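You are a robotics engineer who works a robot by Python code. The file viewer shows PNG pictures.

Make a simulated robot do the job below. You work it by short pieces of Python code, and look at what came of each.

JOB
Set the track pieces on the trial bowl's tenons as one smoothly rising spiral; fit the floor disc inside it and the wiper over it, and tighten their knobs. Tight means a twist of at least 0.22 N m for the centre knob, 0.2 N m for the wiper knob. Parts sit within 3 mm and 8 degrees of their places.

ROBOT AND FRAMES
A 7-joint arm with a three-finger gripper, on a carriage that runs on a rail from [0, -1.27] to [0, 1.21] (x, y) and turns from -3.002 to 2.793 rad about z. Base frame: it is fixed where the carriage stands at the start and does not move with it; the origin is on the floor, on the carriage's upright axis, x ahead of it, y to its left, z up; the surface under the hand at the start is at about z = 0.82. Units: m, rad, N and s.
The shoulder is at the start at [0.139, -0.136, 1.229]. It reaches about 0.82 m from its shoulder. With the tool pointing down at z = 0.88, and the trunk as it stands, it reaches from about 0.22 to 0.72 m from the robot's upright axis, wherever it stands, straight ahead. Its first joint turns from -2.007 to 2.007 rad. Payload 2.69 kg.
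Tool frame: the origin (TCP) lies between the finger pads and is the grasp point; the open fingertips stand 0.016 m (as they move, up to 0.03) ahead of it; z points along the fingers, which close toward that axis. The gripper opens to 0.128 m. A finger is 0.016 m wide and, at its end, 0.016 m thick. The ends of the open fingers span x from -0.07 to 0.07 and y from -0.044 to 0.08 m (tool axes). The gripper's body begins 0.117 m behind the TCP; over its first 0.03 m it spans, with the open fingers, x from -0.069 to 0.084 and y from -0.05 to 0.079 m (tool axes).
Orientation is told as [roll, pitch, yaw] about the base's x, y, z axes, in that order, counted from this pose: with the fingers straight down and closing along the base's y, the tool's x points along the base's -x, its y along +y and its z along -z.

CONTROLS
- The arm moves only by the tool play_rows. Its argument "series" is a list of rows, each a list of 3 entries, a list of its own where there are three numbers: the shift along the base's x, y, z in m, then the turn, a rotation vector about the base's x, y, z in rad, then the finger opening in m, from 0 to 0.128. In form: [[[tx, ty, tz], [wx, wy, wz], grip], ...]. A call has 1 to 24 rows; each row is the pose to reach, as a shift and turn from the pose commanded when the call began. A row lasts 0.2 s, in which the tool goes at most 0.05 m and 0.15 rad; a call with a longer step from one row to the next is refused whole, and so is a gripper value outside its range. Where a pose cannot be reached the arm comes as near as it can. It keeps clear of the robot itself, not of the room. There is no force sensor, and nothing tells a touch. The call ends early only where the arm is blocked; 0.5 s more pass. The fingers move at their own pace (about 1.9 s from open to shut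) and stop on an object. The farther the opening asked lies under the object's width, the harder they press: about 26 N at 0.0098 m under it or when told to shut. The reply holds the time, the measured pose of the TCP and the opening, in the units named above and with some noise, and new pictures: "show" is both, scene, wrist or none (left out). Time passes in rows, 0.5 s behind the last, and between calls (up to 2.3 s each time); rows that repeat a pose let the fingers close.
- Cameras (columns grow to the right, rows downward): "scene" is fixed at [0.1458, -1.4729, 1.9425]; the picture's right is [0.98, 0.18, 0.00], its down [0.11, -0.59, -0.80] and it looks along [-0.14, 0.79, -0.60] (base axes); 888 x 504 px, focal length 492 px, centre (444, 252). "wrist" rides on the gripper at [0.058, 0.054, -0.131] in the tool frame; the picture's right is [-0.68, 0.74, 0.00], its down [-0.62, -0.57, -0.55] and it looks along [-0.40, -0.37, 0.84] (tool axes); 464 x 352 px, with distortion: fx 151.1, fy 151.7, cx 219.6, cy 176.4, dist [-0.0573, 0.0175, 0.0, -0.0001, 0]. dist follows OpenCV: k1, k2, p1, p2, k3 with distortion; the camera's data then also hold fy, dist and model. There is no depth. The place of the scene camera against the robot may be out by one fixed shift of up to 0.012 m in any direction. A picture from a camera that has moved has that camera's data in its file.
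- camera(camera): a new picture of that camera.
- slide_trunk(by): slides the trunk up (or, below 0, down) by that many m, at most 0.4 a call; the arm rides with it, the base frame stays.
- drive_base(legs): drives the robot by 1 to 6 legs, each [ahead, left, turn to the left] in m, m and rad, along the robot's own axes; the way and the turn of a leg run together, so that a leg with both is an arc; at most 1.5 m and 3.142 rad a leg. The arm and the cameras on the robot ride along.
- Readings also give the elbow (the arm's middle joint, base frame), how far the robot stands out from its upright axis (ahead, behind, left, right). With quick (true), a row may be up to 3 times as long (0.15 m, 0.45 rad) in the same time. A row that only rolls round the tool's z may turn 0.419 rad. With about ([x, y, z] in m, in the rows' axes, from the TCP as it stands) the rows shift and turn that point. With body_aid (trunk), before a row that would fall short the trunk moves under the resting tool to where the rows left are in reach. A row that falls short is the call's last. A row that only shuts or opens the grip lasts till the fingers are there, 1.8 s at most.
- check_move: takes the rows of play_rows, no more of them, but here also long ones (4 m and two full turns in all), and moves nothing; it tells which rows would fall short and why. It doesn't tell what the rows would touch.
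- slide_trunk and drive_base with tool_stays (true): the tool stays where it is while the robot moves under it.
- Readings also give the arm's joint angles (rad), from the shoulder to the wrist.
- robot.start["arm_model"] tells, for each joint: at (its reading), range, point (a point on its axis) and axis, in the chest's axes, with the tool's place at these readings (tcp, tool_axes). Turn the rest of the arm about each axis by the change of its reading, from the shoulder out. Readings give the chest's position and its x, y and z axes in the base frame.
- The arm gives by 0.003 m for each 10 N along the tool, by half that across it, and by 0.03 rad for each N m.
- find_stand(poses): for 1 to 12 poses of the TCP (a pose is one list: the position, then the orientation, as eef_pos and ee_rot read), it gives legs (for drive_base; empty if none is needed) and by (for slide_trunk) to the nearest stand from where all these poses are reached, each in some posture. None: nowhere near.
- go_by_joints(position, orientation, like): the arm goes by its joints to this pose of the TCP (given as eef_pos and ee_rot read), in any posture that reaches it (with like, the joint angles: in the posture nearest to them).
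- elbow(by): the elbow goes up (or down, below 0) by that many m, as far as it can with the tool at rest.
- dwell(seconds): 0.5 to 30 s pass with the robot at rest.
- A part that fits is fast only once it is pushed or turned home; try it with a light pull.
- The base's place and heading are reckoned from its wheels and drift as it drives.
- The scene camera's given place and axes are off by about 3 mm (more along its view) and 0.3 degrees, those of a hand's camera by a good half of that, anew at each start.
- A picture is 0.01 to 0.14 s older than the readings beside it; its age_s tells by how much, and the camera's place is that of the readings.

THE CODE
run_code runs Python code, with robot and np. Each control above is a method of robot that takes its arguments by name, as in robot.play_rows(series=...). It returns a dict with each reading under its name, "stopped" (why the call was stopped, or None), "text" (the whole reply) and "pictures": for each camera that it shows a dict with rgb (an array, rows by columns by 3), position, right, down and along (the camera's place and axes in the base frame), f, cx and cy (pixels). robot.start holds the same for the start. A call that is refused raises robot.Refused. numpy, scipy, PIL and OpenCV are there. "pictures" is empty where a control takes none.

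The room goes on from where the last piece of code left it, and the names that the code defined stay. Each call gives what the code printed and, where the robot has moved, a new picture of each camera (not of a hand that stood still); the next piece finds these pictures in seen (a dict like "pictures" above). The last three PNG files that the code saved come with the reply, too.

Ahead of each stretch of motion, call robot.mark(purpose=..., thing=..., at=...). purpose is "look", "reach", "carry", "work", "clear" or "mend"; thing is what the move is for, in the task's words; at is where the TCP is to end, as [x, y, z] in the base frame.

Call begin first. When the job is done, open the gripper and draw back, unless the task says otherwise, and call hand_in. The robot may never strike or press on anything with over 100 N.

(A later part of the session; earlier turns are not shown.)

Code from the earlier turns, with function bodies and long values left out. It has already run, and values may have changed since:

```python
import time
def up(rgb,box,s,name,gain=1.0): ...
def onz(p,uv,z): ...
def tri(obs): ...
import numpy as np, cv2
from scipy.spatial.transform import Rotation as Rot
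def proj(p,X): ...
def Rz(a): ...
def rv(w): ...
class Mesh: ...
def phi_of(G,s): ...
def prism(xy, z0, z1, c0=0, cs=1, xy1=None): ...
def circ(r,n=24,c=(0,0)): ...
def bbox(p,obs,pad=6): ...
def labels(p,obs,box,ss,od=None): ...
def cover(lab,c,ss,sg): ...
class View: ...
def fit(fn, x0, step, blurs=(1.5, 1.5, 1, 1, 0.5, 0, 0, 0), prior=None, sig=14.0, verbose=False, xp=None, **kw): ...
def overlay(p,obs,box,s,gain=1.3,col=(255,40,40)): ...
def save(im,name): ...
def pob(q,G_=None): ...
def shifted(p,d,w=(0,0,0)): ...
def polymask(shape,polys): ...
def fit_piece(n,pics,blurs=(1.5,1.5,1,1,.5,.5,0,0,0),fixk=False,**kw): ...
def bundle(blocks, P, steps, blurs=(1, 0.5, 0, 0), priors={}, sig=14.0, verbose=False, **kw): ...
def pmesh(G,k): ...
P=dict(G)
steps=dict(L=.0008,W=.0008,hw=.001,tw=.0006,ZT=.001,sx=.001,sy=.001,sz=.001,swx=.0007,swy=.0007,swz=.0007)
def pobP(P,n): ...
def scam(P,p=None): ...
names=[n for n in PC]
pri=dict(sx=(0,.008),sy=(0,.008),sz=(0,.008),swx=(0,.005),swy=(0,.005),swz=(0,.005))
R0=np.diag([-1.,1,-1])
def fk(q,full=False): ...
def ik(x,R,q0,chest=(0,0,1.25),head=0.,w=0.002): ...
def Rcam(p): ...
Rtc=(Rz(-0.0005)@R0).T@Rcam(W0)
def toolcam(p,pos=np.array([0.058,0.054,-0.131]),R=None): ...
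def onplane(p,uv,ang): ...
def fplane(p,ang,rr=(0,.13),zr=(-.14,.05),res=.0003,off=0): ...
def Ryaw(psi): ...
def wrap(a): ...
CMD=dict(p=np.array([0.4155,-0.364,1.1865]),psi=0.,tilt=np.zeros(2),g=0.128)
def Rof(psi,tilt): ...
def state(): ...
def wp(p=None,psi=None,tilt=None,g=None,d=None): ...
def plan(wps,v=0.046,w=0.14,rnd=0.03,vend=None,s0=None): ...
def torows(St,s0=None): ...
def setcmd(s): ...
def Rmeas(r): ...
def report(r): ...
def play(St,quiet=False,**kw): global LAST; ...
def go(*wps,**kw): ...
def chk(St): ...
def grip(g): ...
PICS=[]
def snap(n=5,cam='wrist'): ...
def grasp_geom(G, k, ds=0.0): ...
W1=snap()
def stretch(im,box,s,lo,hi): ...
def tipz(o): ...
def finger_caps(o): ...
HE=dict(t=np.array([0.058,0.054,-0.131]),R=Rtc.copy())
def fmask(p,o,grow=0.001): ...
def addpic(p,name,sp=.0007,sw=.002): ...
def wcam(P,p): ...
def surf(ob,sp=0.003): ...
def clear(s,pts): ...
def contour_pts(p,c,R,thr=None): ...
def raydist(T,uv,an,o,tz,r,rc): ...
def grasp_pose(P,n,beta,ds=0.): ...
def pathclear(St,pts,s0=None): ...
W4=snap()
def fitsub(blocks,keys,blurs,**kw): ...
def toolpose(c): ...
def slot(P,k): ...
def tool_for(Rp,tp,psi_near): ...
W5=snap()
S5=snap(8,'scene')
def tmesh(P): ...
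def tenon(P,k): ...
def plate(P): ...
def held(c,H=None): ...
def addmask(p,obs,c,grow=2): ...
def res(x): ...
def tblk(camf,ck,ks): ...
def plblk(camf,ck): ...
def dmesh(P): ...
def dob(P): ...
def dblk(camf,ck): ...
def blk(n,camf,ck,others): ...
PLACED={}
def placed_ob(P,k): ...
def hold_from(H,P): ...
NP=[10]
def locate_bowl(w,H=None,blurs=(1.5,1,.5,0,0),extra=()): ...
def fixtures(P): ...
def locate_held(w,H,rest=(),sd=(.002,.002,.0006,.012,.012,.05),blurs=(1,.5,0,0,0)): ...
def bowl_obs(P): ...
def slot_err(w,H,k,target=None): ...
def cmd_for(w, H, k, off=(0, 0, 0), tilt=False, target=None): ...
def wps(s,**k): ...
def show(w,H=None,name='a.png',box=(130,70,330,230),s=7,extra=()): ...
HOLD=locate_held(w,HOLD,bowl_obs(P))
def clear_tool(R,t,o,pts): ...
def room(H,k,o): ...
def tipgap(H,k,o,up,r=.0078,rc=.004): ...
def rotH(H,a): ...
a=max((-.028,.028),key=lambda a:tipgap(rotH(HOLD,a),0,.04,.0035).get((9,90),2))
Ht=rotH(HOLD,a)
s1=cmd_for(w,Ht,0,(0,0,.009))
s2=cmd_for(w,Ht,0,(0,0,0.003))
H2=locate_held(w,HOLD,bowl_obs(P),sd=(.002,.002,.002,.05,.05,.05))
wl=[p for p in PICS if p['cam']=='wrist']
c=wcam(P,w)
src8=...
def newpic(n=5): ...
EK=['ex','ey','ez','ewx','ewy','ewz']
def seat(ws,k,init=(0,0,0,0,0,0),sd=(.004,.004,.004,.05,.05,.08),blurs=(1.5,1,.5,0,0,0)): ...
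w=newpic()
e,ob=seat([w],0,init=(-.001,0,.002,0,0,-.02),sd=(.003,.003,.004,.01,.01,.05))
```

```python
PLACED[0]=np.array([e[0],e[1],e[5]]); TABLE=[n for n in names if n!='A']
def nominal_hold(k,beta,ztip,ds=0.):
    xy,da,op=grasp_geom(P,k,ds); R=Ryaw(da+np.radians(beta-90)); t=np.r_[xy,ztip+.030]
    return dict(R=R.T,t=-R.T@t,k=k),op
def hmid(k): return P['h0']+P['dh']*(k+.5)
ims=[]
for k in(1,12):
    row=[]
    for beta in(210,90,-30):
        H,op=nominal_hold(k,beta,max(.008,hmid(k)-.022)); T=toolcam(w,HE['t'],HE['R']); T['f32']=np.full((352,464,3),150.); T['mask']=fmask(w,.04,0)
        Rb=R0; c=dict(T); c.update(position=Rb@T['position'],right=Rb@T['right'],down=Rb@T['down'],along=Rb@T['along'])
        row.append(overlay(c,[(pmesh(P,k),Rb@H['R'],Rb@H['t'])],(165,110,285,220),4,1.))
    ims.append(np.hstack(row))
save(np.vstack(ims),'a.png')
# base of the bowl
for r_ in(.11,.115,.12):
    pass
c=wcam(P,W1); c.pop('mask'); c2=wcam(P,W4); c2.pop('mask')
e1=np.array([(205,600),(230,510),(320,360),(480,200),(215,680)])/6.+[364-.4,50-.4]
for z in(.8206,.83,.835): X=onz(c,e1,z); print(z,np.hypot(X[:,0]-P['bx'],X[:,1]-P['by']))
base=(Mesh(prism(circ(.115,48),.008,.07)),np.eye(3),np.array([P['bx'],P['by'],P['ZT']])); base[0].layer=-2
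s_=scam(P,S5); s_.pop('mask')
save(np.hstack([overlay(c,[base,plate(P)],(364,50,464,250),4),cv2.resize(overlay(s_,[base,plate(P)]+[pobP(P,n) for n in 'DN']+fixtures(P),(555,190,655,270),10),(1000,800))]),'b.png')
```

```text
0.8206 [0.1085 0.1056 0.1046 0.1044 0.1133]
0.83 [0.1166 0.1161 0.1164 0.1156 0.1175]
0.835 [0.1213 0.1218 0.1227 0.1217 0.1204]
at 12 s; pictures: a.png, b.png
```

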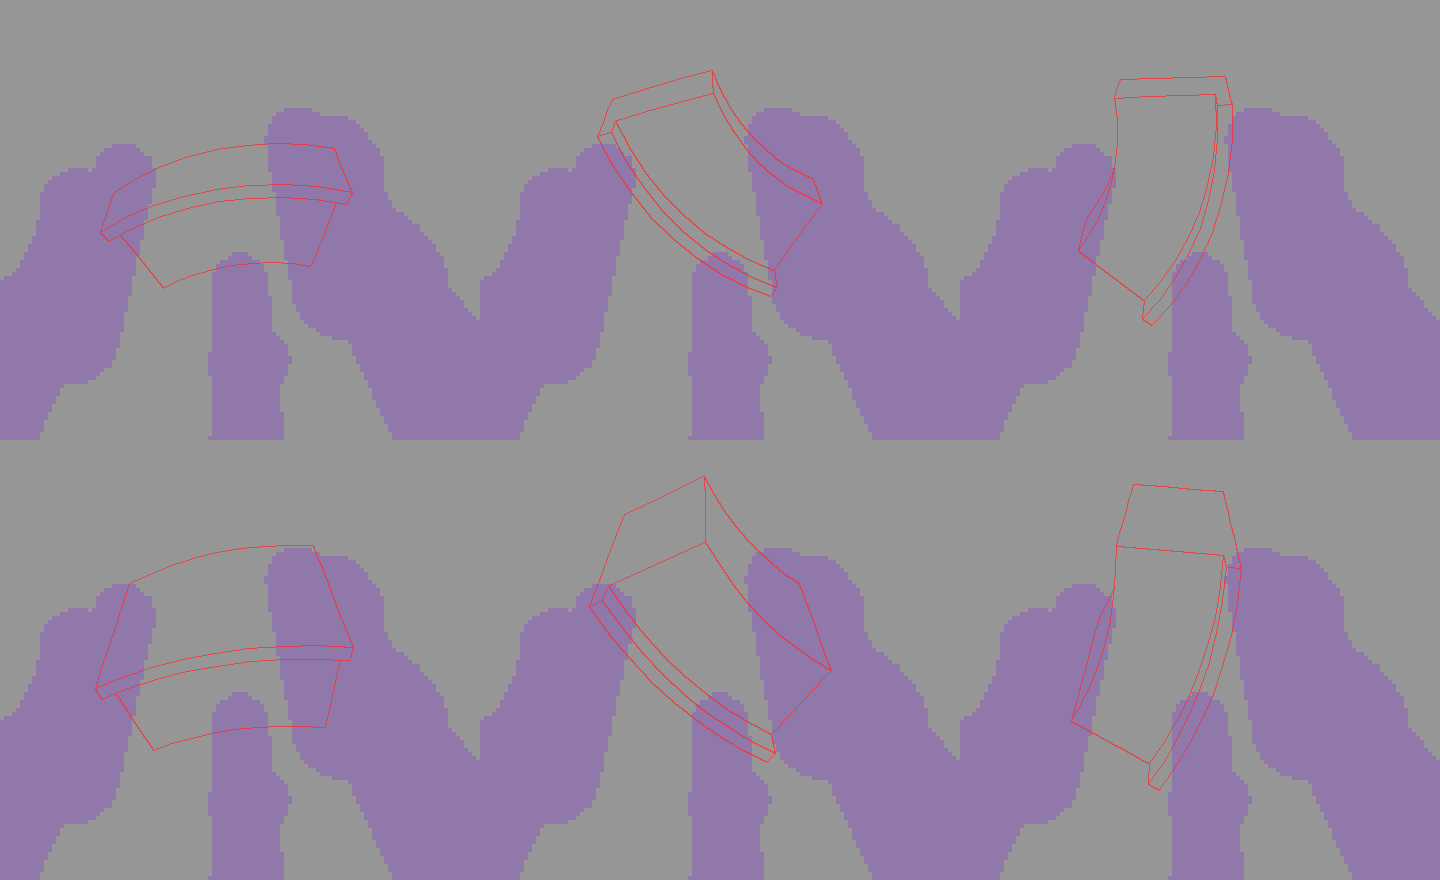

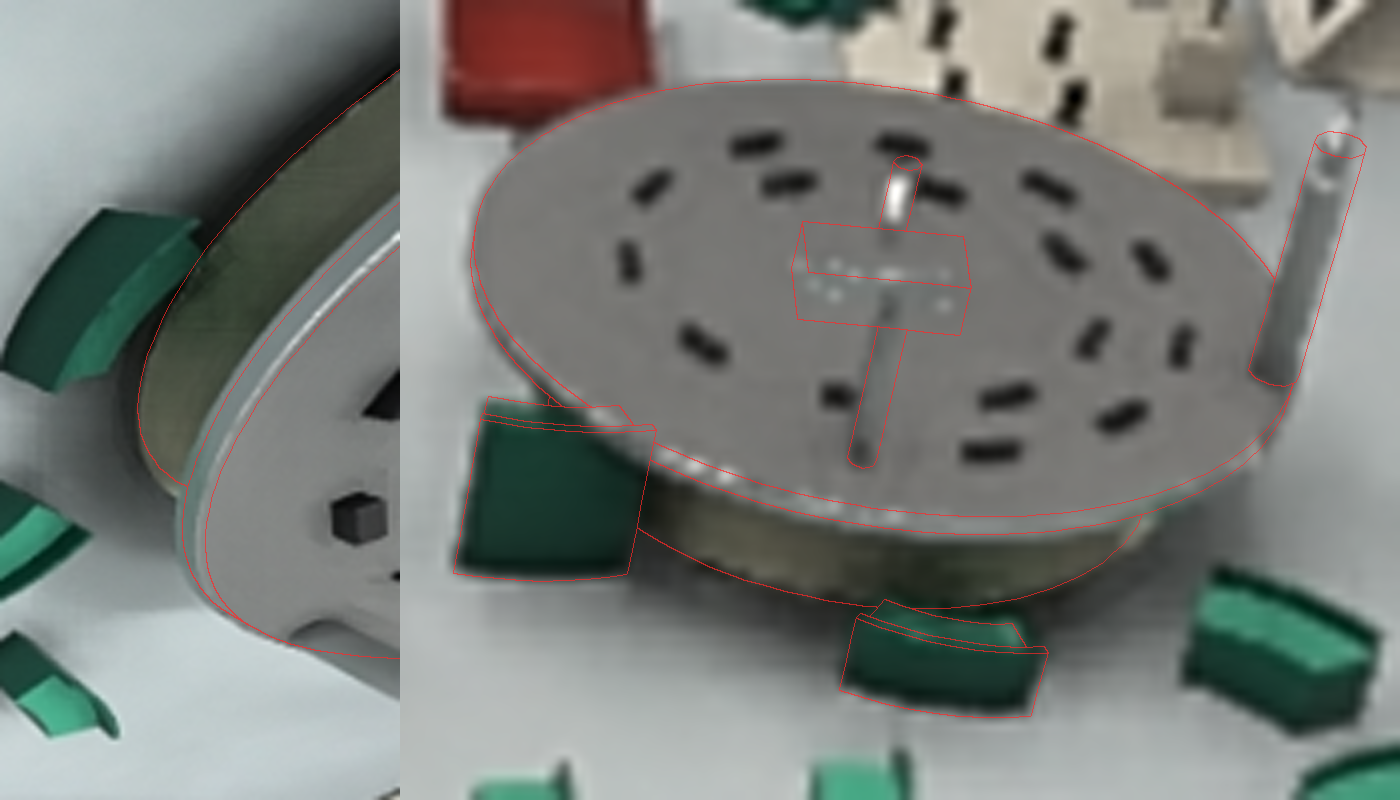

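```python
byk={int(P[n+'k']):n for n in names}
def q70(x):
    q,_,_=ik(x,R0,np.array([.3,-.8,.9,1.8,-.1,.4,0.]),w=.004); return q[6]
opts={}
for k in range(1,16):
    n=byk[k]; Rs,ts=slot(P,k); a_pl=np.arctan2(Rs[1,0],Rs[0,0]); pos=np.array([P[n+'x'],P[n+'y'],.87])
    if n=='D': pos[1]-=.05
    qa,qb=q70(pos),q70(ts+[0,0,.05]); opts[k]=[]
    for beta in(90,-30,210):
        _,psi,_=grasp_pose(P,n,beta)
        for m in(-1,0,1):
            p0=wrap(psi)+2*np.pi*m
            for d in wrap(a_pl-P[n+'a'])+2*np.pi*np.array([-1,0,1]):
                if abs(qa-p0)<2.75 and abs(qb-p0-d)<2.75: opts[k].append((beta,p0,p0+d,abs(d)+(.9 if beta==210 else 0)))
def dp(k0,psi0):
    best=[(0,psi0,[])]
    for k in range(k0,16):
        best=[min(((c+max(abs(p-o[1]),.8)+o[3],o[2],h+[(k,byk[k])+o[:3]]) for c,p,h in best),key=lambda t:t[0]) for o in opts[k]]
    return min(best,key=lambda t:t[0])
c,_,h=dp(1,CMD['psi']); print(c)
for t in h: print(t[:3],np.round(t[3:],2))
for k in range(1,16):
    zt=max(.0085,hmid(k)-.022); H,op=nominal_hold(k,90,zt); keep=dict(PLACED)
    PLACED.update({j:np.zeros(3) for j in range(1,k)}); print(k,round(zt,4),room(H,k,.04),room(H,k,.052)); PLACED.clear(); PLACED.update(keep)
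```

```text
44.04166150228288
(1, 'B', -30) [0.09 0.73]
(2, 'D', 90) [-0.05  2.03]
(3, 'C', -30) [ 1.46 -0.82]
(4, 'F', -30) [ 0.41 -1.54]
(5, 'G', 90) [-2.23 -0.14]
(6, 'E', 210) [-1.17  1.29]
(7, 'J', 90) [-0.01 -1.45]
(8, 'H', -30) [-0.68  2.12]
(9, 'I', -30) [-0.63  1.52]
(10, 'K', -30) [-0.62  0.93]
(11, 'N', 90) [0.17 2.46]
(12, 'L', -30) [ 2.22 -0.19]
(13, 'M', -30) [-0.55 -0.73]
(14, 'O', 90) [-1.37  0.84]
(15, 'P', 90) [0.16 0.32]
1 0.0085 {('t', 10): 3.4, ('t', 11): 3.7, ('p', 0): 6.9} {('t', 10): 2.3, ('t', 11): 2.3, ('p', 0): 7.3}
2 0.0085 {('t', 11): 6.0, ('t', 12): 3.5, ('p', 1): 7.4} {('t', 11): 3.0, ('t', 12): 4.1, ('p', 1): 7.4}
3 0.0085 {('t', 13): 4.9, ('p', 2): 7.1} {('t', 13): 6.2, ('t', 14): 4.7, ('p', 2): 7.1}
4 0.0087 {('t', 14): 3.5, ('t', 15): 3.5, ('p', 3): 6.4} {('t', 14): 2.5, ('t', 15): 2.5, ('p', 3): 6.8, ('f', 3): 7.4}
5 0.013 {('p', 4): 6.3, ('f', 3): -6.9} {('p', 4): 6.6, ('f', 3): -6.9}
6 0.0172 {('p', 5): 6.1, ('f', 3): 4.6} {('p', 5): 6.4, ('f', 3): 1.3}
7 0.0215 {('p', 6): 5.9} {('p', 6): 6.2}
8 0.0257 {('p', 7): 5.8} {('p', 7): 6.0}
9 0.03 {('p', 0): 7.2, ('p', 8): 5.7} {('p', 8): 5.9}
10 0.0342 {('p', 9): 5.6} {('p', 9): 5.7}
11 0.0384 {('p', 10): 5.5} {('p', 10): 5.6}
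12 0.0427 {('p', 11): 5.4} {('p', 11): 5.5}
13 0.0469 {('p', 12): 5.3} {('p', 12): 5.4}
14 0.0512 {('p', 13): 5.2} {('p', 13): 5.3}
15 0.0554 {('p', 14): 5.2, ('f', 3): -1.5} {('p', 14): 5.2, ('f', 3): 0.3}
at 12 s; pictures: none, as the robot has not moved
```

```python
wl={p['name']:p for p in PICS if p['cam']=='wrist'}
def gridzoom(p,box,s,lo=0,hi=220):
    im=np.ascontiguousarray(stretch(p['f32'],box,s,lo,hi))
    for u in range((box[0]+9)//10*10,box[2],10): cv2.putText(im,str(u),(int((u-box[0]+.5)*s)-12,12),0,.45,(255,60,60),1); cv2.line(im,(int((u-box[0]+.5)*s),14),(int((u-box[0]+.5)*s),22),(255,60,60),1)
    for v in range((box[1]+9)//10*10,box[3],10): cv2.putText(im,str(v),(0,int((v-box[1]+.5)*s)+4),0,.45,(255,60,60),1); cv2.line(im,(30,int((v-box[1]+.5)*s)),(38,int((v-box[1]+.5)*s)),(255,60,60),1)
    return im
save(np.hstack([gridzoom(W5,(165,205,220,265),12),gridzoom(w,(155,245,215,305),12)]),'a.png')
save(gridzoom(S5,(630,190,665,235),20,40,200),'b.png')
```

```text
at 12 s; pictures: a.png, b.png
```

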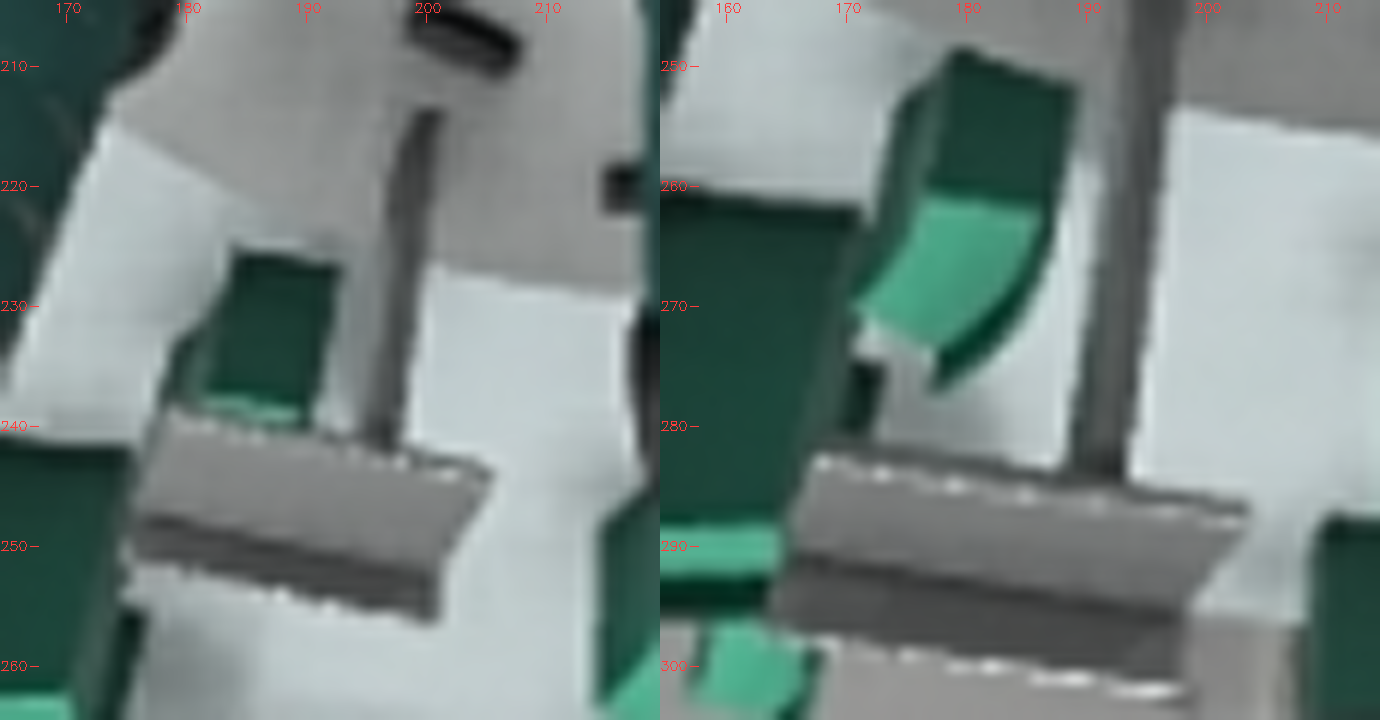

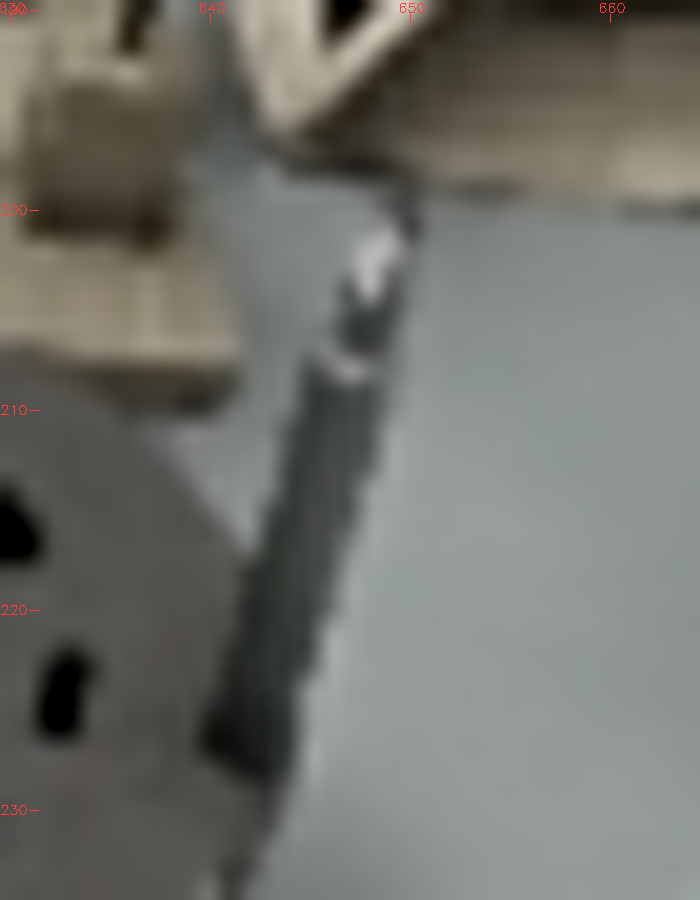

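```python
cA,cB=wcam(P,W5),wcam(P,w)
for nm,a,b in(('in start',(205.6,244),(203.6,287.5)),('in end',(178.3,238.6),(167.4,282.5)),('foot start',(201.2,252),(198.6,295.4)),('foot end',(175.8,247.3),(164.8,290.6)),('top start',(200.9,256.6),(198,302.5)),('top end',(175,251.7),(163.3,297.2))):
    X,r=tri([(cA,np.array(a)),(cB,np.array(b))]); d=X[:2]-[P['bx'],P['by']]; print(nm,X,r,np.hypot(*d).round(4),np.degrees(np.arctan2(d[1],d[0])).round(1))
print('end angle',np.degrees(P['ba']-phi_of(P,16*P['L']))+360, 'r',P['rm']+P['b']*phi_of(P,16*P['L']),'h',P['bz']+P['h0']+16*P['dh'])
print('piece5',np.degrees(P['ba']-phi_of(P,np.array([5,6])*P['L'])),P['rm']+P['b']*phi_of(P,np.array([5,6])*P['L']))
print('outlet post',onz(cA,np.array([200,214.5]),P['bz']))
S=scam(P); b=onz(S,np.array([642,226.6]),P['bz']); print('wiper post',b)
for z in(.98,.99,1.0,1.01,1.02): print(z,proj(S,[b[0],b[1],z]))
for z in(.94,.95,.96): print(z,proj(S,[P['bx'],P['by'],z]))
```

```text
in start [0.4634 0.106  0.9764] [array([-0.04,  0.  ]), array([0.03, 0.  ])] 0.1016 -90.4
in end [0.4124 0.1043 0.9765] [array([-0.  ,  0.01]), array([-0.02, -0.01])] 0.1155 -116.6
foot start [0.4631 0.0801 0.9783] [array([0.11, 0.02]), array([-0.16, -0.01])] 0.1275 -90.5
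foot end [0.4133 0.0757 0.9769] [array([-0.14, -0.02]), array([0.16, 0.03])] 0.1414 -111.1
top start [0.4636 0.0789 0.9867] [array([0.05, 0.01]), array([-0.09, -0.01])] 0.1287 -90.3
top end [0.4138 0.0734 0.9844] [array([-0.24, -0.04]), array([0.29, 0.05])] 0.1433 -110.6
end angle -88.65100052911441 r 0.11832270859286882 h 0.9786463553356128
piece5 [ -81.625  -120.3736] [0.0865 0.0899]
outlet post [0.4477 0.0945 0.8991]
wiper post [0.6066 0.1726 0.8991]
0.98 [647.3502 208.3139]
0.99 [648.0301 205.9861]
1.0 [648.7146 203.6426]
1.01 [649.4036 201.2834]
1.02 [650.0973 198.9082]
0.94 [604.5196 208.908 ]
0.95 [605.0356 206.6715]
0.96 [605.555  204.4207]
at 12 s; pictures: none, as the robot has not moved
```

```python
src9=r'''
from scipy.spatial import cKDTree
def rect(x0,x1,y0,y1): return [(x0,y0),(x1,y0),(x1,y1),(x0,y1)]
I3=np.eye(3); Z3=np.zeros(3)
FIX=[(Mesh(prism(circ(.0075,10),.899,.984)+prism(circ(.005,8),.984,1.022)),I3,np.array([.6066,.1726,0])),(Mesh(prism(circ(.0045,8),.899,.975)),I3,np.array([.4477,.0915,0])),
     (Mesh(prism(circ(.0045,8),.899,.952)),I3,np.array([P['bx'],P['by'],0])),(Mesh(prism(rect(-.0255,.0255,-.016,.016),.974,.978)+prism(rect(-.0255,.0255,-.016,-.0125),.978,.988)),I3,np.array([.438,.0895,0]))]
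def fixtures(P): return FIX
_dc={}
def dense(ob,sp=.002):
    m,R,t=ob
    if not hasattr(m,'D'):
        out=[]
        for (a,b),n in zip(m.idx,m.N):
            v=m.V[a:b]; c=v.mean(0); _,_,W_=np.linalg.svd(v-c); q=(v-c)@W_[:2].T
            for i in range(len(v)): j=(i+1)%len(v); out.append(np.linspace(v[i],v[j],2+int(np.linalg.norm(v[j]-v[i])/sp)))
            g=np.stack(np.meshgrid(np.arange(q[:,0].min(),q[:,0].max(),sp*1.5),np.arange(q[:,1].min(),q[:,1].max(),sp*1.5)),-1).reshape(-1,2)
            ct=(q*1000).astype(np.float32); ins=[cv2.pointPolygonTest(ct,(float(x*1000),float(y*1000)),False)>0 for x,y in g]
            if len(g) and any(ins): out.append(c+g[ins]@W_[:2])
        m.D=np.vstack(out)
    return m.D@R.T+t
OTHER={}
def world(skip=()):
    o={n:pobP(P,n) for n in TABLE}; o.update({'p%d'%k:placed_ob(P,k) for k in PLACED}); o.update({'t%d'%k:tenon(P,k) for k in range(16) if k not in PLACED})
    o.update(dict(zip(('wpost','opost','stud','outlet'),FIX))); o['plate']=plate(P); o.update(OTHER)
    return {k:v for k,v in o.items() if k not in skip}
BODY=[(np.array([0,0,-.17]),np.array([0,0,-.30]),.056),(np.array([.058,.054,-.146]),np.array([.03,.03,-.16]),.02)]
def hand_balls(o):
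    C=[];r=[]
    for a,b,rr in finger_caps(o)+BODY:
        n=2+int(np.linalg.norm(b-a)/(rr*.5)); C.append(np.linspace(a,b,n)); r+=[rr]*n
    ring=np.c_[circ(.043,20),np.full(20,-.127)]; C.append(ring); r+=[.01]*20
    return np.vstack(C),np.array(r)
def sweep(St,H=None,skip=(),s0=None,lim=.015,dz=0.):
    St=np.vstack([state() if s0 is None else s0,St]); D=[St[:1]]
    for a,b in zip(St[:-1],St[1:]): D.append(np.linspace(a,b,2+int(max(np.linalg.norm(b[:3]-a[:3]),.06*np.linalg.norm(b[3:6]-a[3:6]))/.004))[1:])
    D=np.vstack(D); Wd=world(skip); nm=list(Wd); X=[dense(Wd[n]) for n in nm]; id_=np.concatenate([[i]*len(x) for i,x in enumerate(X)]); tr=cKDTree(np.vstack(X)); out={}
    hp=None
    if H is not None: hp=dense((H['mesh'] if 'mesh' in H else pmesh(P,H['k']),H['R'],H['t']))[::3]
    for s in D:
        R=Rof(s[3],s[4:6]); C,r=hand_balls(s[6] if H is None else H.get('op',.04)); Cw=C@R.T+s[:3]+[0,0,dz]; d,i=tr.query(Cw,distance_upper_bound=.08); d=d-r
        for dd,ii in zip(d[d<lim],i[d<lim]): out[nm[id_[ii]]]=min(out.get(nm[id_[ii]],1),dd)
        tb=(Cw[:,2]-r).min()-P['ZT']
        if tb<lim: out['table']=min(out.get('table',1),tb)
        if hp is not None:
            d,i=tr.query(hp@R.T+s[:3]+[0,0,dz],distance_upper_bound=lim)
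            for j in np.unique(id_[i[d<lim]]): k='held-'+nm[j]; out[k]=min(out.get(k,1),d[d<lim][id_[i[d<lim]]==j].min())
    return {k:round(float(v)*1000,1) for k,v in out.items()}
def soft(St,s0=None):
    # a gentle last row, so that the arm has settled when the picture is taken
    a=St[-2] if len(St)>1 else (state() if s0 is None else s0); return np.vstack([St[:-1],a+(St[-1]-a)*.85,St[-1]])
def ztip(k): return max(.0085,hmid(k)-.022)
def pick_plan(n,beta,psi_hint,ds=0.,g=.058,via=None,zs=1.035,zt=None):
    k=int(P[n+'k']); xy,psi,op=grasp_pose(P,n,beta,ds); psi=psi_hint+wrap(psi-psi_hint); z=P['ZT']+(ztip(k) if zt is None else zt)+.0305
    s=state(); za=max(z+.07,.955)
    W=[wp([s[0],s[1],zs])]+([wp(v,s[3]+(psi-s[3])*f,g=g) for v,f in via] if via else [])+[wp([*xy,za],psi,(0,0),g),wp([*xy,z])]
    return soft(plan(W,rnd=.035))
def locate_table(w,ns=None,blurs=(1.5,1,.5,0,0),skip=()):
    c=wcam(P,w); vis=[]
    for n in TABLE:
        if n in skip or n in 'DN' and n not in OUT: continue
        X=np.array([P[n+'x'],P[n+'y'],P['ZT']+.02]); uv=proj(c,X)
        if (X-c['position'])@c['along']>.05 and 0<uv[0]<464 and 0<uv[1]<300 and np.linalg.norm(X-c['position'])<.45: vis.append(n)
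    if not vis: return None
    return dict(zip(vis,fitsub([blk(n,lambda P:wcam(P,w),w['keys'],TABLE) for n in vis],w['keys'],blurs)[1].tolist()))
OUT=set()
def arm_err(w):
    Rt,tt=toolpose(wcam(P,w)); s=w['cmd']; print('vision-cmd mm',((tt-s[:3])*1000).round(1),'mrad',(Rot.from_matrix(Rt@Rof(s[3],s[4:6]).T).as_rotvec()*1000).round(1))
def at_piece(n,name='a.png'):
    w=newpic(); print({k:round(v,1) for k,v in (locate_table(w,skip=n) or {}).items()}); old=np.array([P[n+c] for c in 'xya']); arm_err(w)
    sd,r=fitsub([blk(n,lambda P:wcam(P,w),[],TABLE)],[n+c for c in 'xya'],(1.5,1,.5,0,0)); d=(np.array([P[n+c] for c in 'xya'])-old)*1000; print(n,'moved mm/mrad',d.round(1),'rms',r)
    c=wcam(P,w); c.pop('mask'); save(overlay(c,[pobP(P,m) for m in TABLE],(130,80,330,230),6),name)
    return w,d,r[0]
def hold_now(w,n):
    Rt,tt=toolpose(wcam(P,w)); m,Rp,tp=pobP(P,n); return dict(R=Rt.T@Rp,t=Rt.T@(tp-tt),k=int(P[n+'k']))
'''
exec(src9)
St=pick_plan('B',-30,0.09,via=[([.53,.10,1.035],.45)]); print(len(St),sweep(St),chk(St))
```

```text
18 {'p0': -0.2, 'plate': 4.0, 'B': 6.4, 'table': 9.4} every row is in reach
at 12 s; pictures: scene, wrist
```

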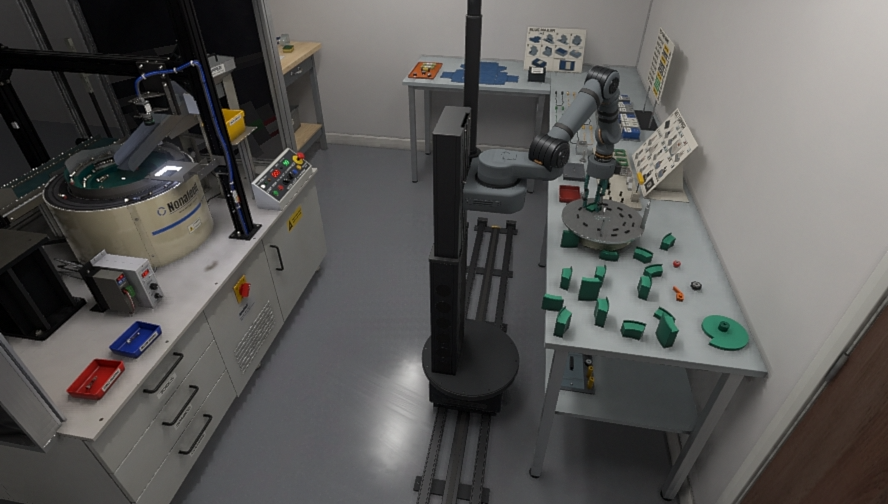

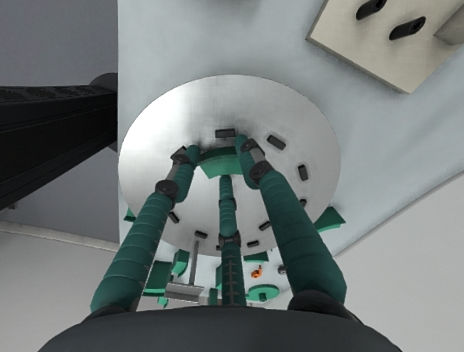

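```python
def qgrip(St):
    St=np.array(St); g=CMD['g']; gs=St[:,6].copy()
    for i in range(len(St)):
        j=i
        while j+1<len(St) and (gs[j+1]-gs[j])*(gs[i]-g)>1e-12: j+=1
        if abs(gs[i]-g)>=.004 : g=gs[j] if abs(gs[j]-gs[i])<.004 else gs[i]
        elif i==j and abs(gs[i]-g)>1e-6: g=gs[i]
        St[i,6]=g
    return St
def pick_plan(n,beta,psi_hint,ds=0.,g=.058,via=None,zs=1.035,zt=None):
    k=int(P[n+'k']); xy,psi,op=grasp_pose(P,n,beta,ds); psi=psi_hint+wrap(psi-psi_hint); z=P['ZT']+(ztip(k) if zt is None else zt)+.0305
    s=state(); za=max(z+.07,.955)
    W=[wp([s[0],s[1],zs],g=g)]+([wp(v,s[3]+(psi-s[3])*f) for v,f in via] if via else [])+[wp([*xy,za],psi,(0,0)),wp([*xy,z])]
    return qgrip(soft(plan(W,rnd=.035)))
St=pick_plan('B',-30,0.09,via=[([.53,.10,1.035],.45)]); print(St[:,6],sweep(St))
robot.mark(purpose='reach',thing='second track piece',at=[*map(float,St[-1,:3])]); play(St)
w,d,r=at_piece('B')
```

```text
[0.046  0.058  0.0579 0.058  0.058  0.058  0.058  0.058  0.058  0.058  0.058  0.058  0.058  0.058  0.058  0.058  0.058  0.058 ] {'p0': -0.2, 'plate': 4.0, 'B': 6.4, 'table': 9.4}
t 16.5 cmd [ 0.6382 -0.2375  0.8596] psi 0.085 | meas-cmd mm [-2.3 -2.  -0.8] rot [-0.001  0.004  0.002] open 0.0582 q [0.569, -0.236, 1.319, 1.073, -0.234, 0.873, -0.644] 
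{'E': 7.0, 'K': 4.6, 'O': 8.5}
vision-cmd mm [-2.7  0.3 -0.6] mrad [-3.2  2.7  2.3]
B moved mm/mrad [-0.3  0.5 -3.4] rms [4.8]
at 16 s; pictures: scene, wrist, a.png
```

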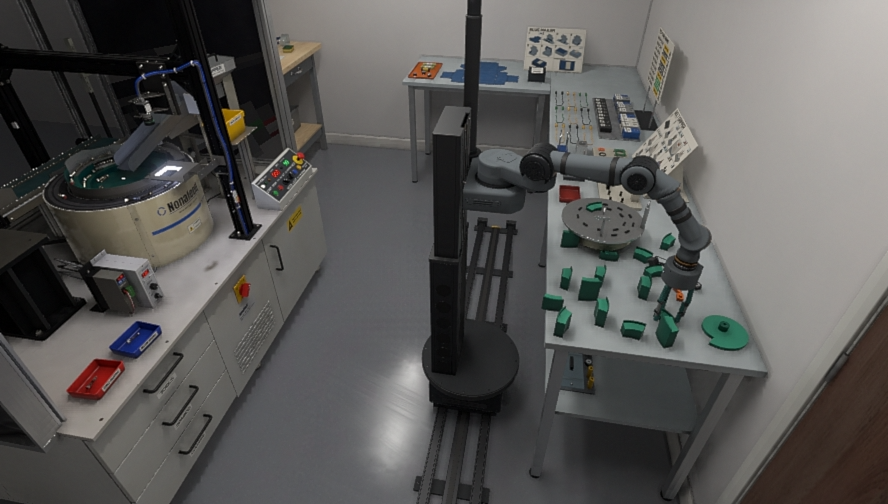

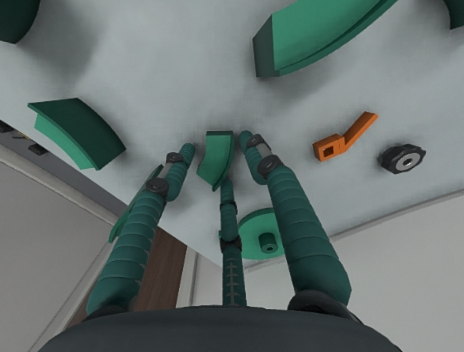

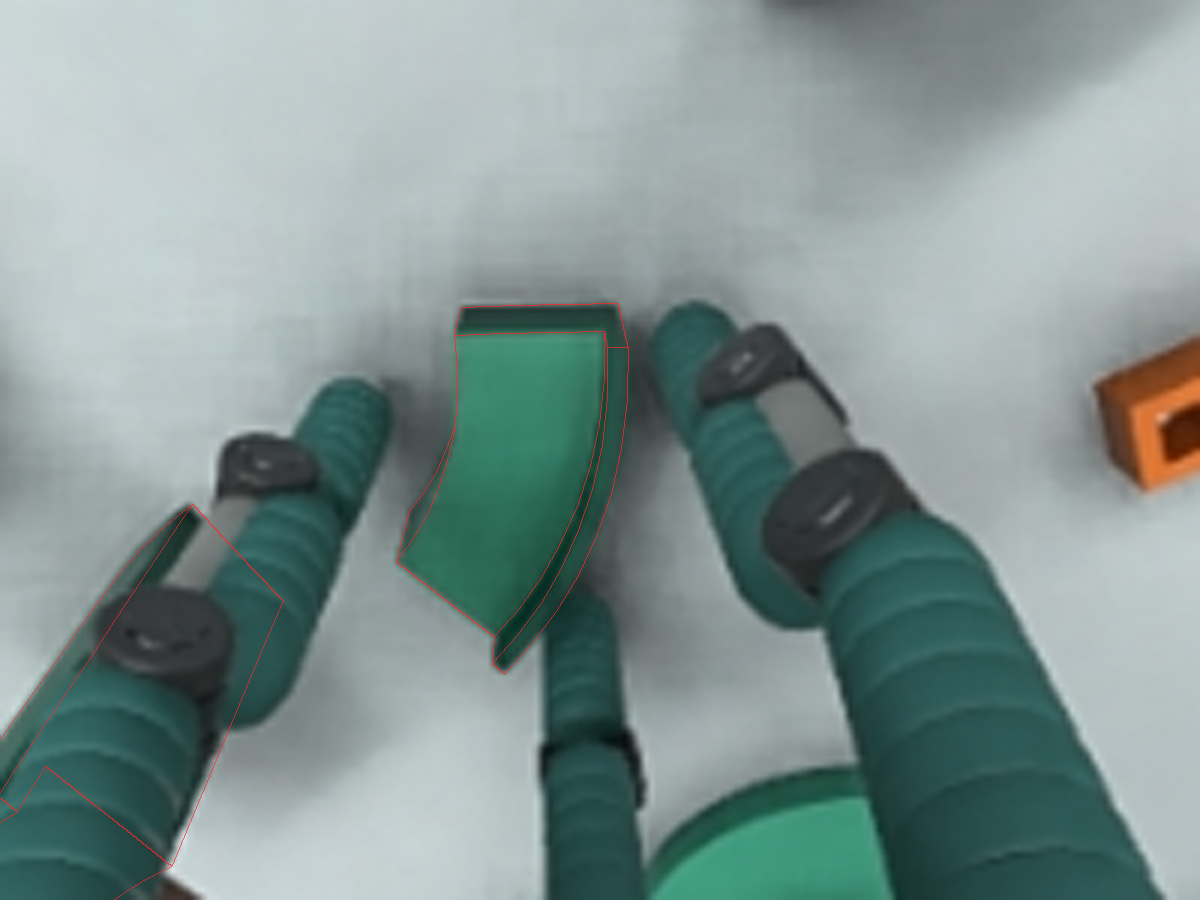

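```python
CMD['p']=CMD['p']+[-.0018,.0009,-.0007]
src10=r'''
def close_on(n,g=.028):
    grip(g); w2=newpic(); w0=[p for p in PICS if p['cam']=='wrist'][-2]
    # the camera has not moved: start from the last picture's place
    c0=wcam(P,w0); c=wcam(P,w2); nm=w2['name']; dp=c0['position']-c['position']; dw=Rot.from_matrix(Rcam(c0)@Rcam(c).T).as_rotvec()
    for q,v in zip(w2['keys'],np.r_[dp,dw]): P[q]+=v; pri[q]=(P[q],.0007 if 'w' not in q[-2:] else .003)
    locate_table(w2,skip=n,blurs=(.5,0)); old=np.array([P[n+c] for c in 'xya'])
    sd,r=fitsub([blk(n,lambda P:wcam(P,w2),[],TABLE)],[n+c for c in 'xya'],(2,1.5,1,.5,0,0)); print(n,'shift on closing',((np.array([P[n+c] for c in 'xya'])-old)*1000).round(1),'rms',r)
    H=hold_now(w2,n); H['op']=LAST['opening']; TABLE.remove(n); return w2,H
def tool_at(H,k,off,psi_hint,target=None):
    Rs,ts=target or slot(P,k); R=Rs@H['R'].T; M=R@R0.T; psi=np.arctan2(M[1,0]-M[0,1],M[0,0]+M[1,1]); psi=psi_hint+wrap(psi-psi_hint)
    return ts+Rs@np.array(off)-Ryaw(psi)@H['t'],psi
def carry_plan(H,psi_hint,via,off=(-.005,-.003,.011),zlift=None,zs=None,lift=None):
    k=H['k']; t,psi=tool_at(H,k,off,psi_hint); s=state(); below=H['t'][2]; zs=zs or 1.003+below; zl=zlift or .925+below
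    W=(lift or [wp([s[0],s[1],zl])])+[wp([v[0],v[1],zs],s[3]+(psi-s[3])*f,(0,0)) for v,f in via]+[wp([t[0],t[1],max(zs-.01,t[2]+.06)],psi),wp(t)]
    return soft(plan(W,rnd=.035))
def at_slot(H,name='a.png',sd=(.002,.002,.0006,.012,.012,.05)):
    w=newpic(); r=locate_bowl(w,H); print('bowl rms',r); arm_err(w); H2=locate_held(w,H,bowl_obs(P),sd=sd); e,a=slot_err(w,H2,H['k']); show(w,H2,name); return w,H2,e,a
'''
exec(src10)
w2,HOLD=close_on('B'); print(HOLD['t'])
St=carry_plan(HOLD,.73,[((.54,.08),.6)]); print(len(St),sweep(St,HOLD),chk(St))
```

```text
t 17.4 cmd [ 0.6364 -0.2366  0.8589] psi 0.085 | meas-cmd mm [-0.7 -2.5 -0.1] rot [-0.001  0.004  0.002] open 0.0399 q [0.569, -0.237, 1.319, 1.077, -0.234, 0.871, -0.644] 
B shift on closing [ -1.4  -1.  -20.6] rms [5.2]
[ 0.0038 -0.0039  0.0387]
18 {'table': 8.3, 'held-p0': 5.8, 'p0': 10.5, 'held-t1': 9.1, 'held-t11': 9.4, 'held-t10': 12.7, 'held-plate': 10.9, 't11': 13.3} every row is in reach
at 17 s; pictures: scene, wrist
```

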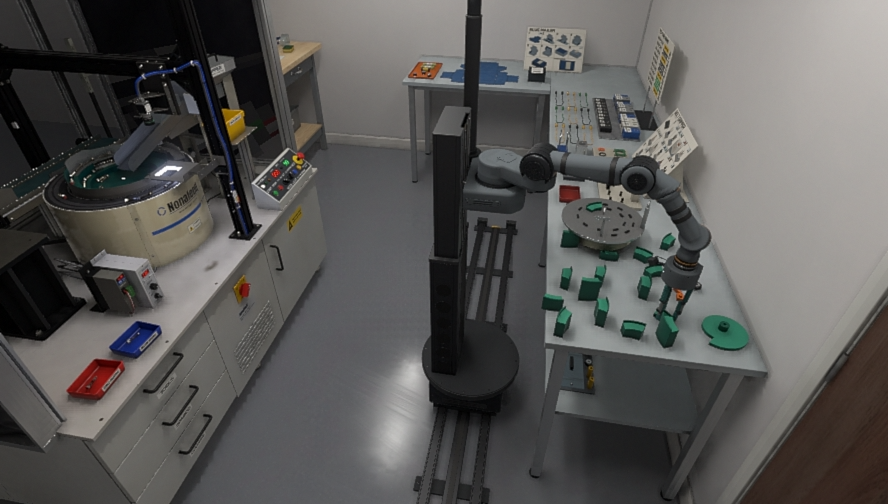

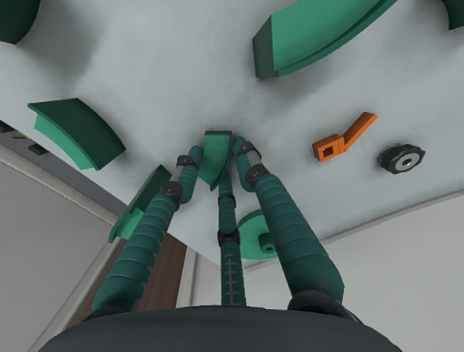

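```python
robot.mark(purpose='carry',thing='second track piece',at=[*map(float,tool_at(HOLD,1,(0,0,0),.73)[0])]); play(St)
w,HOLD,e,a=at_slot(HOLD); up(w['f32'],(0,0,464,352),3,'b.png',1.2)
```

```text
t 21.3 cmd [0.4978 0.282  0.9488] psi 0.754 | meas-cmd mm [ 0.6 -1.4  0.7] rot [ 0.002 -0.002  0.002] open 0.0399 q [0.08, -0.881, 0.897, 1.644, -0.176, 0.695, -0.134] 
bowl rms [10.9  7.4]
vision-cmd mm [ 0.7  0.8 -0.8] mrad [ 0.2 -2.6 -0.1]
in-hand change mm/mrad [-0.  -0.1 -0.2  3.9 -2.3 -3.6] sd [0.2 0.2 0.4 9.2 9.3 5.1] rms [4.8]
piece - slot: along(-=ahead) -5.5 inward -4.0 up 10.3 mm, rot mrad [-5.  6.  4.] | cam corr [-0.5  1.4 -0.7 -1.2  0.4 -1.3]
at 21 s; pictures: scene, wrist, a.png, b.png
```

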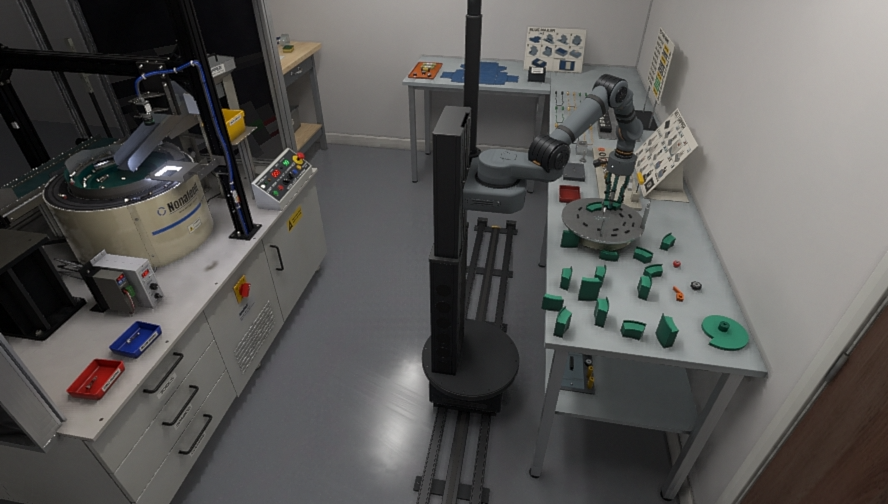

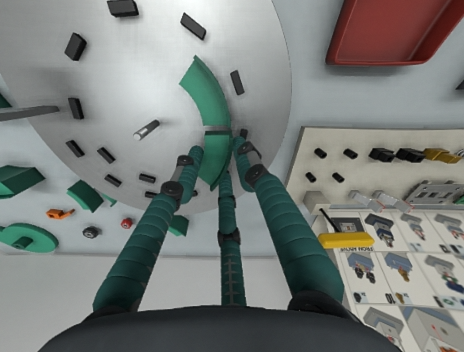

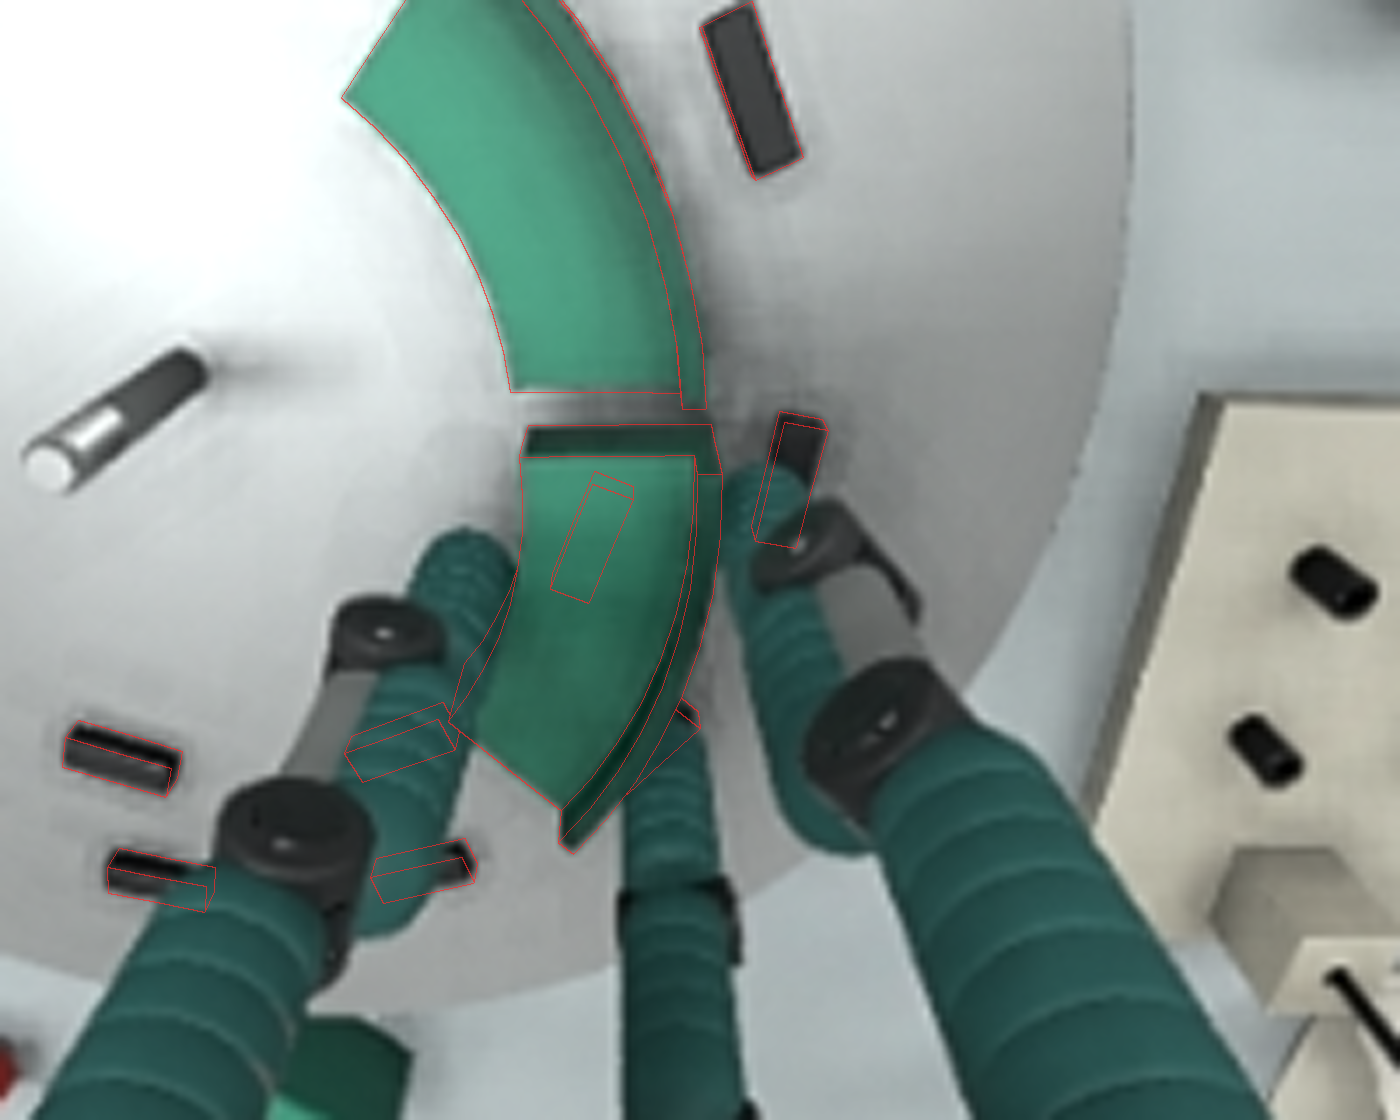

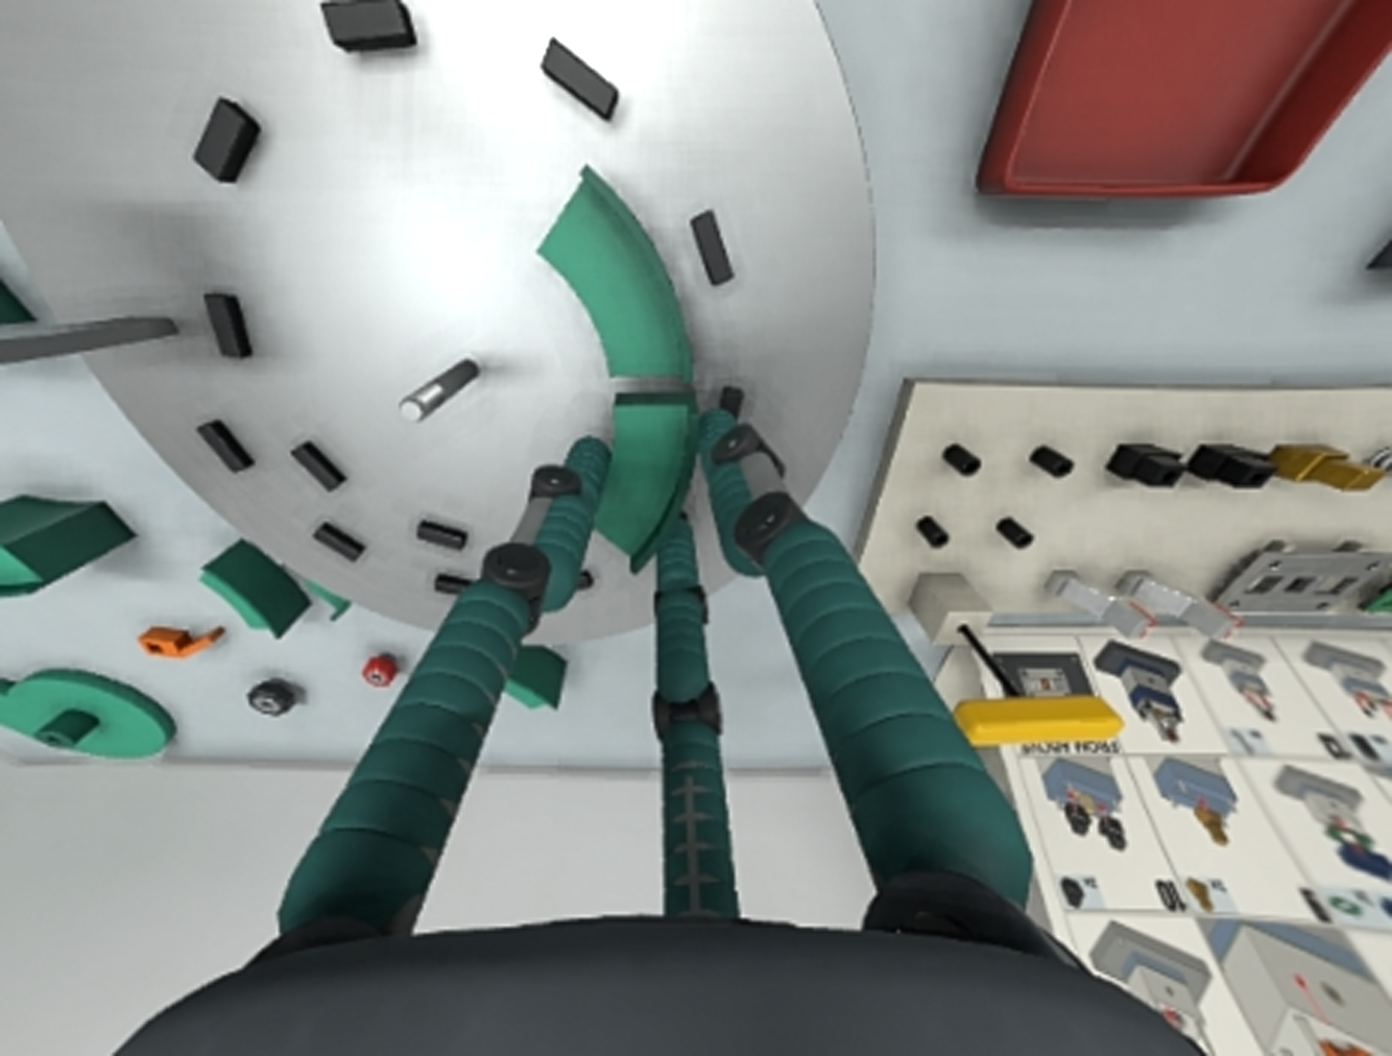

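```python
src11=r'''
BOWLPICS=[]
def regbowl(w,H): BOWLPICS.append((w,H,list(PLACED)))
def sync_placed():
    for k in PLACED:
        for j,c in enumerate('xya'):
            q='q%d%s'%(k,c); P[q]=PLACED[k][j]; steps[q]=.0005 if c!='a' else .02; pri[q]=(0,.0015 if c!='a' else .04)
def pl_ob(P,k):
    R,t=slot(P,k); return (pmesh(P,k),R@Rz(P['q%da'%k]),t+R@[P['q%dx'%k],P['q%dy'%k],0])
def refine_bowl(pics,glob=('bx','by','bz','ba','rm','b','L','tl','tb','th','pr'),blurs=(.5,0,0),free=None):
    sync_placed(); bl=[]; keys=list(glob); free=list(PLACED) if free is None else free
    for w,H,pl in pics:
        v=dict(w); v['mask']=w['fm'].copy(); c=wcam(P,w)
        if H is not None: addmask(v,[held(c,H)],c,3)
        addmask(v,FIX,c,2); u=dict(v); u['mask']=v['mask'].copy()
        if pl: addmask(u,[placed_ob(P,k) for k in pl],c,3)
        fr=[k for k in range(16) if k not in pl]; g=[q for q in glob if q!='pr']
        if fr: bl.append((lambda P,full,u=u,fr=fr:(wcam(P,u),[tenon(P,k) for k in fr],len(fr)),[q for q in g if q not in('W','gap','hw','h0','dh')]+w['keys']))
        u2=dict(u); u2['mask']=u['mask'].copy(); u2['mask'][int(max(0,proj(c,plate(P)[2])[1]+30)):]=0
        bl.append((lambda P,full,u=u2:(wcam(P,u),[plate(P)],1),[q for q in glob if q in('bx','by','bz','pr')]+w['keys']))
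        for k in pl:
            bl.append((lambda P,full,v=v,k=k,pl=pl,fr=fr:(wcam(P,v),[pl_ob(P,k)]+([pl_ob(P,j) for j in pl if j!=k]+[tenon(P,j) for j in fr] if full else []),1),[q for q in g if q not in('tl','tb','th')]+w['keys']+(['q%d%s'%(k,c_) for c_ in 'xya'] if k in free else [])))
        keys+=w['keys']
    keys+=['q%d%s'%(k,c_) for k in free for c_ in 'xya']
    sd,r=fitsub(bl,keys,blurs)
    for k in PLACED: PLACED[k]=np.array([P['q%d%s'%(k,c_)] for c_ in 'xya'])
    print({q:round(float(P[q]),5) for q in glob}); print({k:(PLACED[k]*1000).round(1).tolist() for k in PLACED})
def insert_plan(w,H,off=(0,0),zend=-.0003,zmid=.0088):
    k=H['k']; s1=cmd_for(w,H,k,(*off,zmid)); s2=cmd_for(w,H,k,(*off,zend)); s1[6]=s2[6]=CMD['g']; s0=state()
    return np.array([s0+(s1-s0)*.7,s1,s1+(s2-s1)*.3,s1+(s2-s1)*.75,s2])
'''
exec(src11)
P['pox']=P['poy']=0.;P['ta']=0.
wl={p['name']:p for p in PICS if p['cam']=='wrist'}
HA=dict(R=np.array([[0.6113,-0.7915,0.0015],[-0.7915,-0.6111,0.0047],[-0.0027,-0.0039,-0.9999]]),t=np.array([-.0075,.002,.030]),k=0)
BOWLPICS+=[(W5,HA,[]),(wl['w11'],HA,[]),(wl['w12'],HA,[]),(wl['w13'],None,[0])]; regbowl(w,HOLD)
t0=time.time(); refine_bowl(BOWLPICS); print(time.time()-t0)
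slot_err(w,HOLD,1); print(room(HOLD,1,.04),room(HOLD,1,.05))
St=insert_plan(w,HOLD,(-.0003,0)); play(St)
w,H2,e,a=at_slot(HOLD,sd=(.002,.002,.002,.03,.03,.05))
```

```text
{'bx': 0.46418, 'by': 0.20723, 'bz': 0.8993, 'ba': 2.4597, 'rm': 0.06716, 'b': 0.00498, 'L': 0.05969, 'tl': 0.02105, 'tb': 0.00746, 'th': 0.00613, 'pr': 0.15435}
{0: [-1.1, -0.4, -18.2]}
8.281360387802124
piece - slot: along(-=ahead) -5.8 inward -4.2 up 10.2 mm, rot mrad [-4.  6.  1.] | cam corr [-0.4  1.2 -0.7 -1.8  0.7 -1.2]
{('t', 10): 3.9, ('t', 11): 4.4, ('p', 0): 4.9} {('t', 10): 2.8, ('t', 11): 2.6, ('p', 0): 5.3}
t 22.6 cmd [0.4912 0.2802 0.9383] psi 0.753 | meas-cmd mm [ 2.9 -0.9  0.9] rot [ 0.005 -0.002  0.001] open 0.0399 q [0.091, -0.902, 0.911, 1.669, -0.161, 0.648, -0.113] 
bowl rms [10.6  8.4]
vision-cmd mm [ 1.8  0.2 -0.4] mrad [ 1.9 -4.8 -1.3]
in-hand change mm/mrad [ 0.  -0.4  0.3 11.2 14.   6.4] sd [ 0.5  0.5  0.8 18.7 18.   6.3] rms [5.1]
piece - slot: along(-=ahead) -1.8 inward 0.0 up -0.2 mm, rot mrad [10. 11. -8.] | cam corr [-1.4  0.1 -1.7 -0.5 -3.5 -3. ]
at 23 s; pictures: scene, wrist, a.png
```

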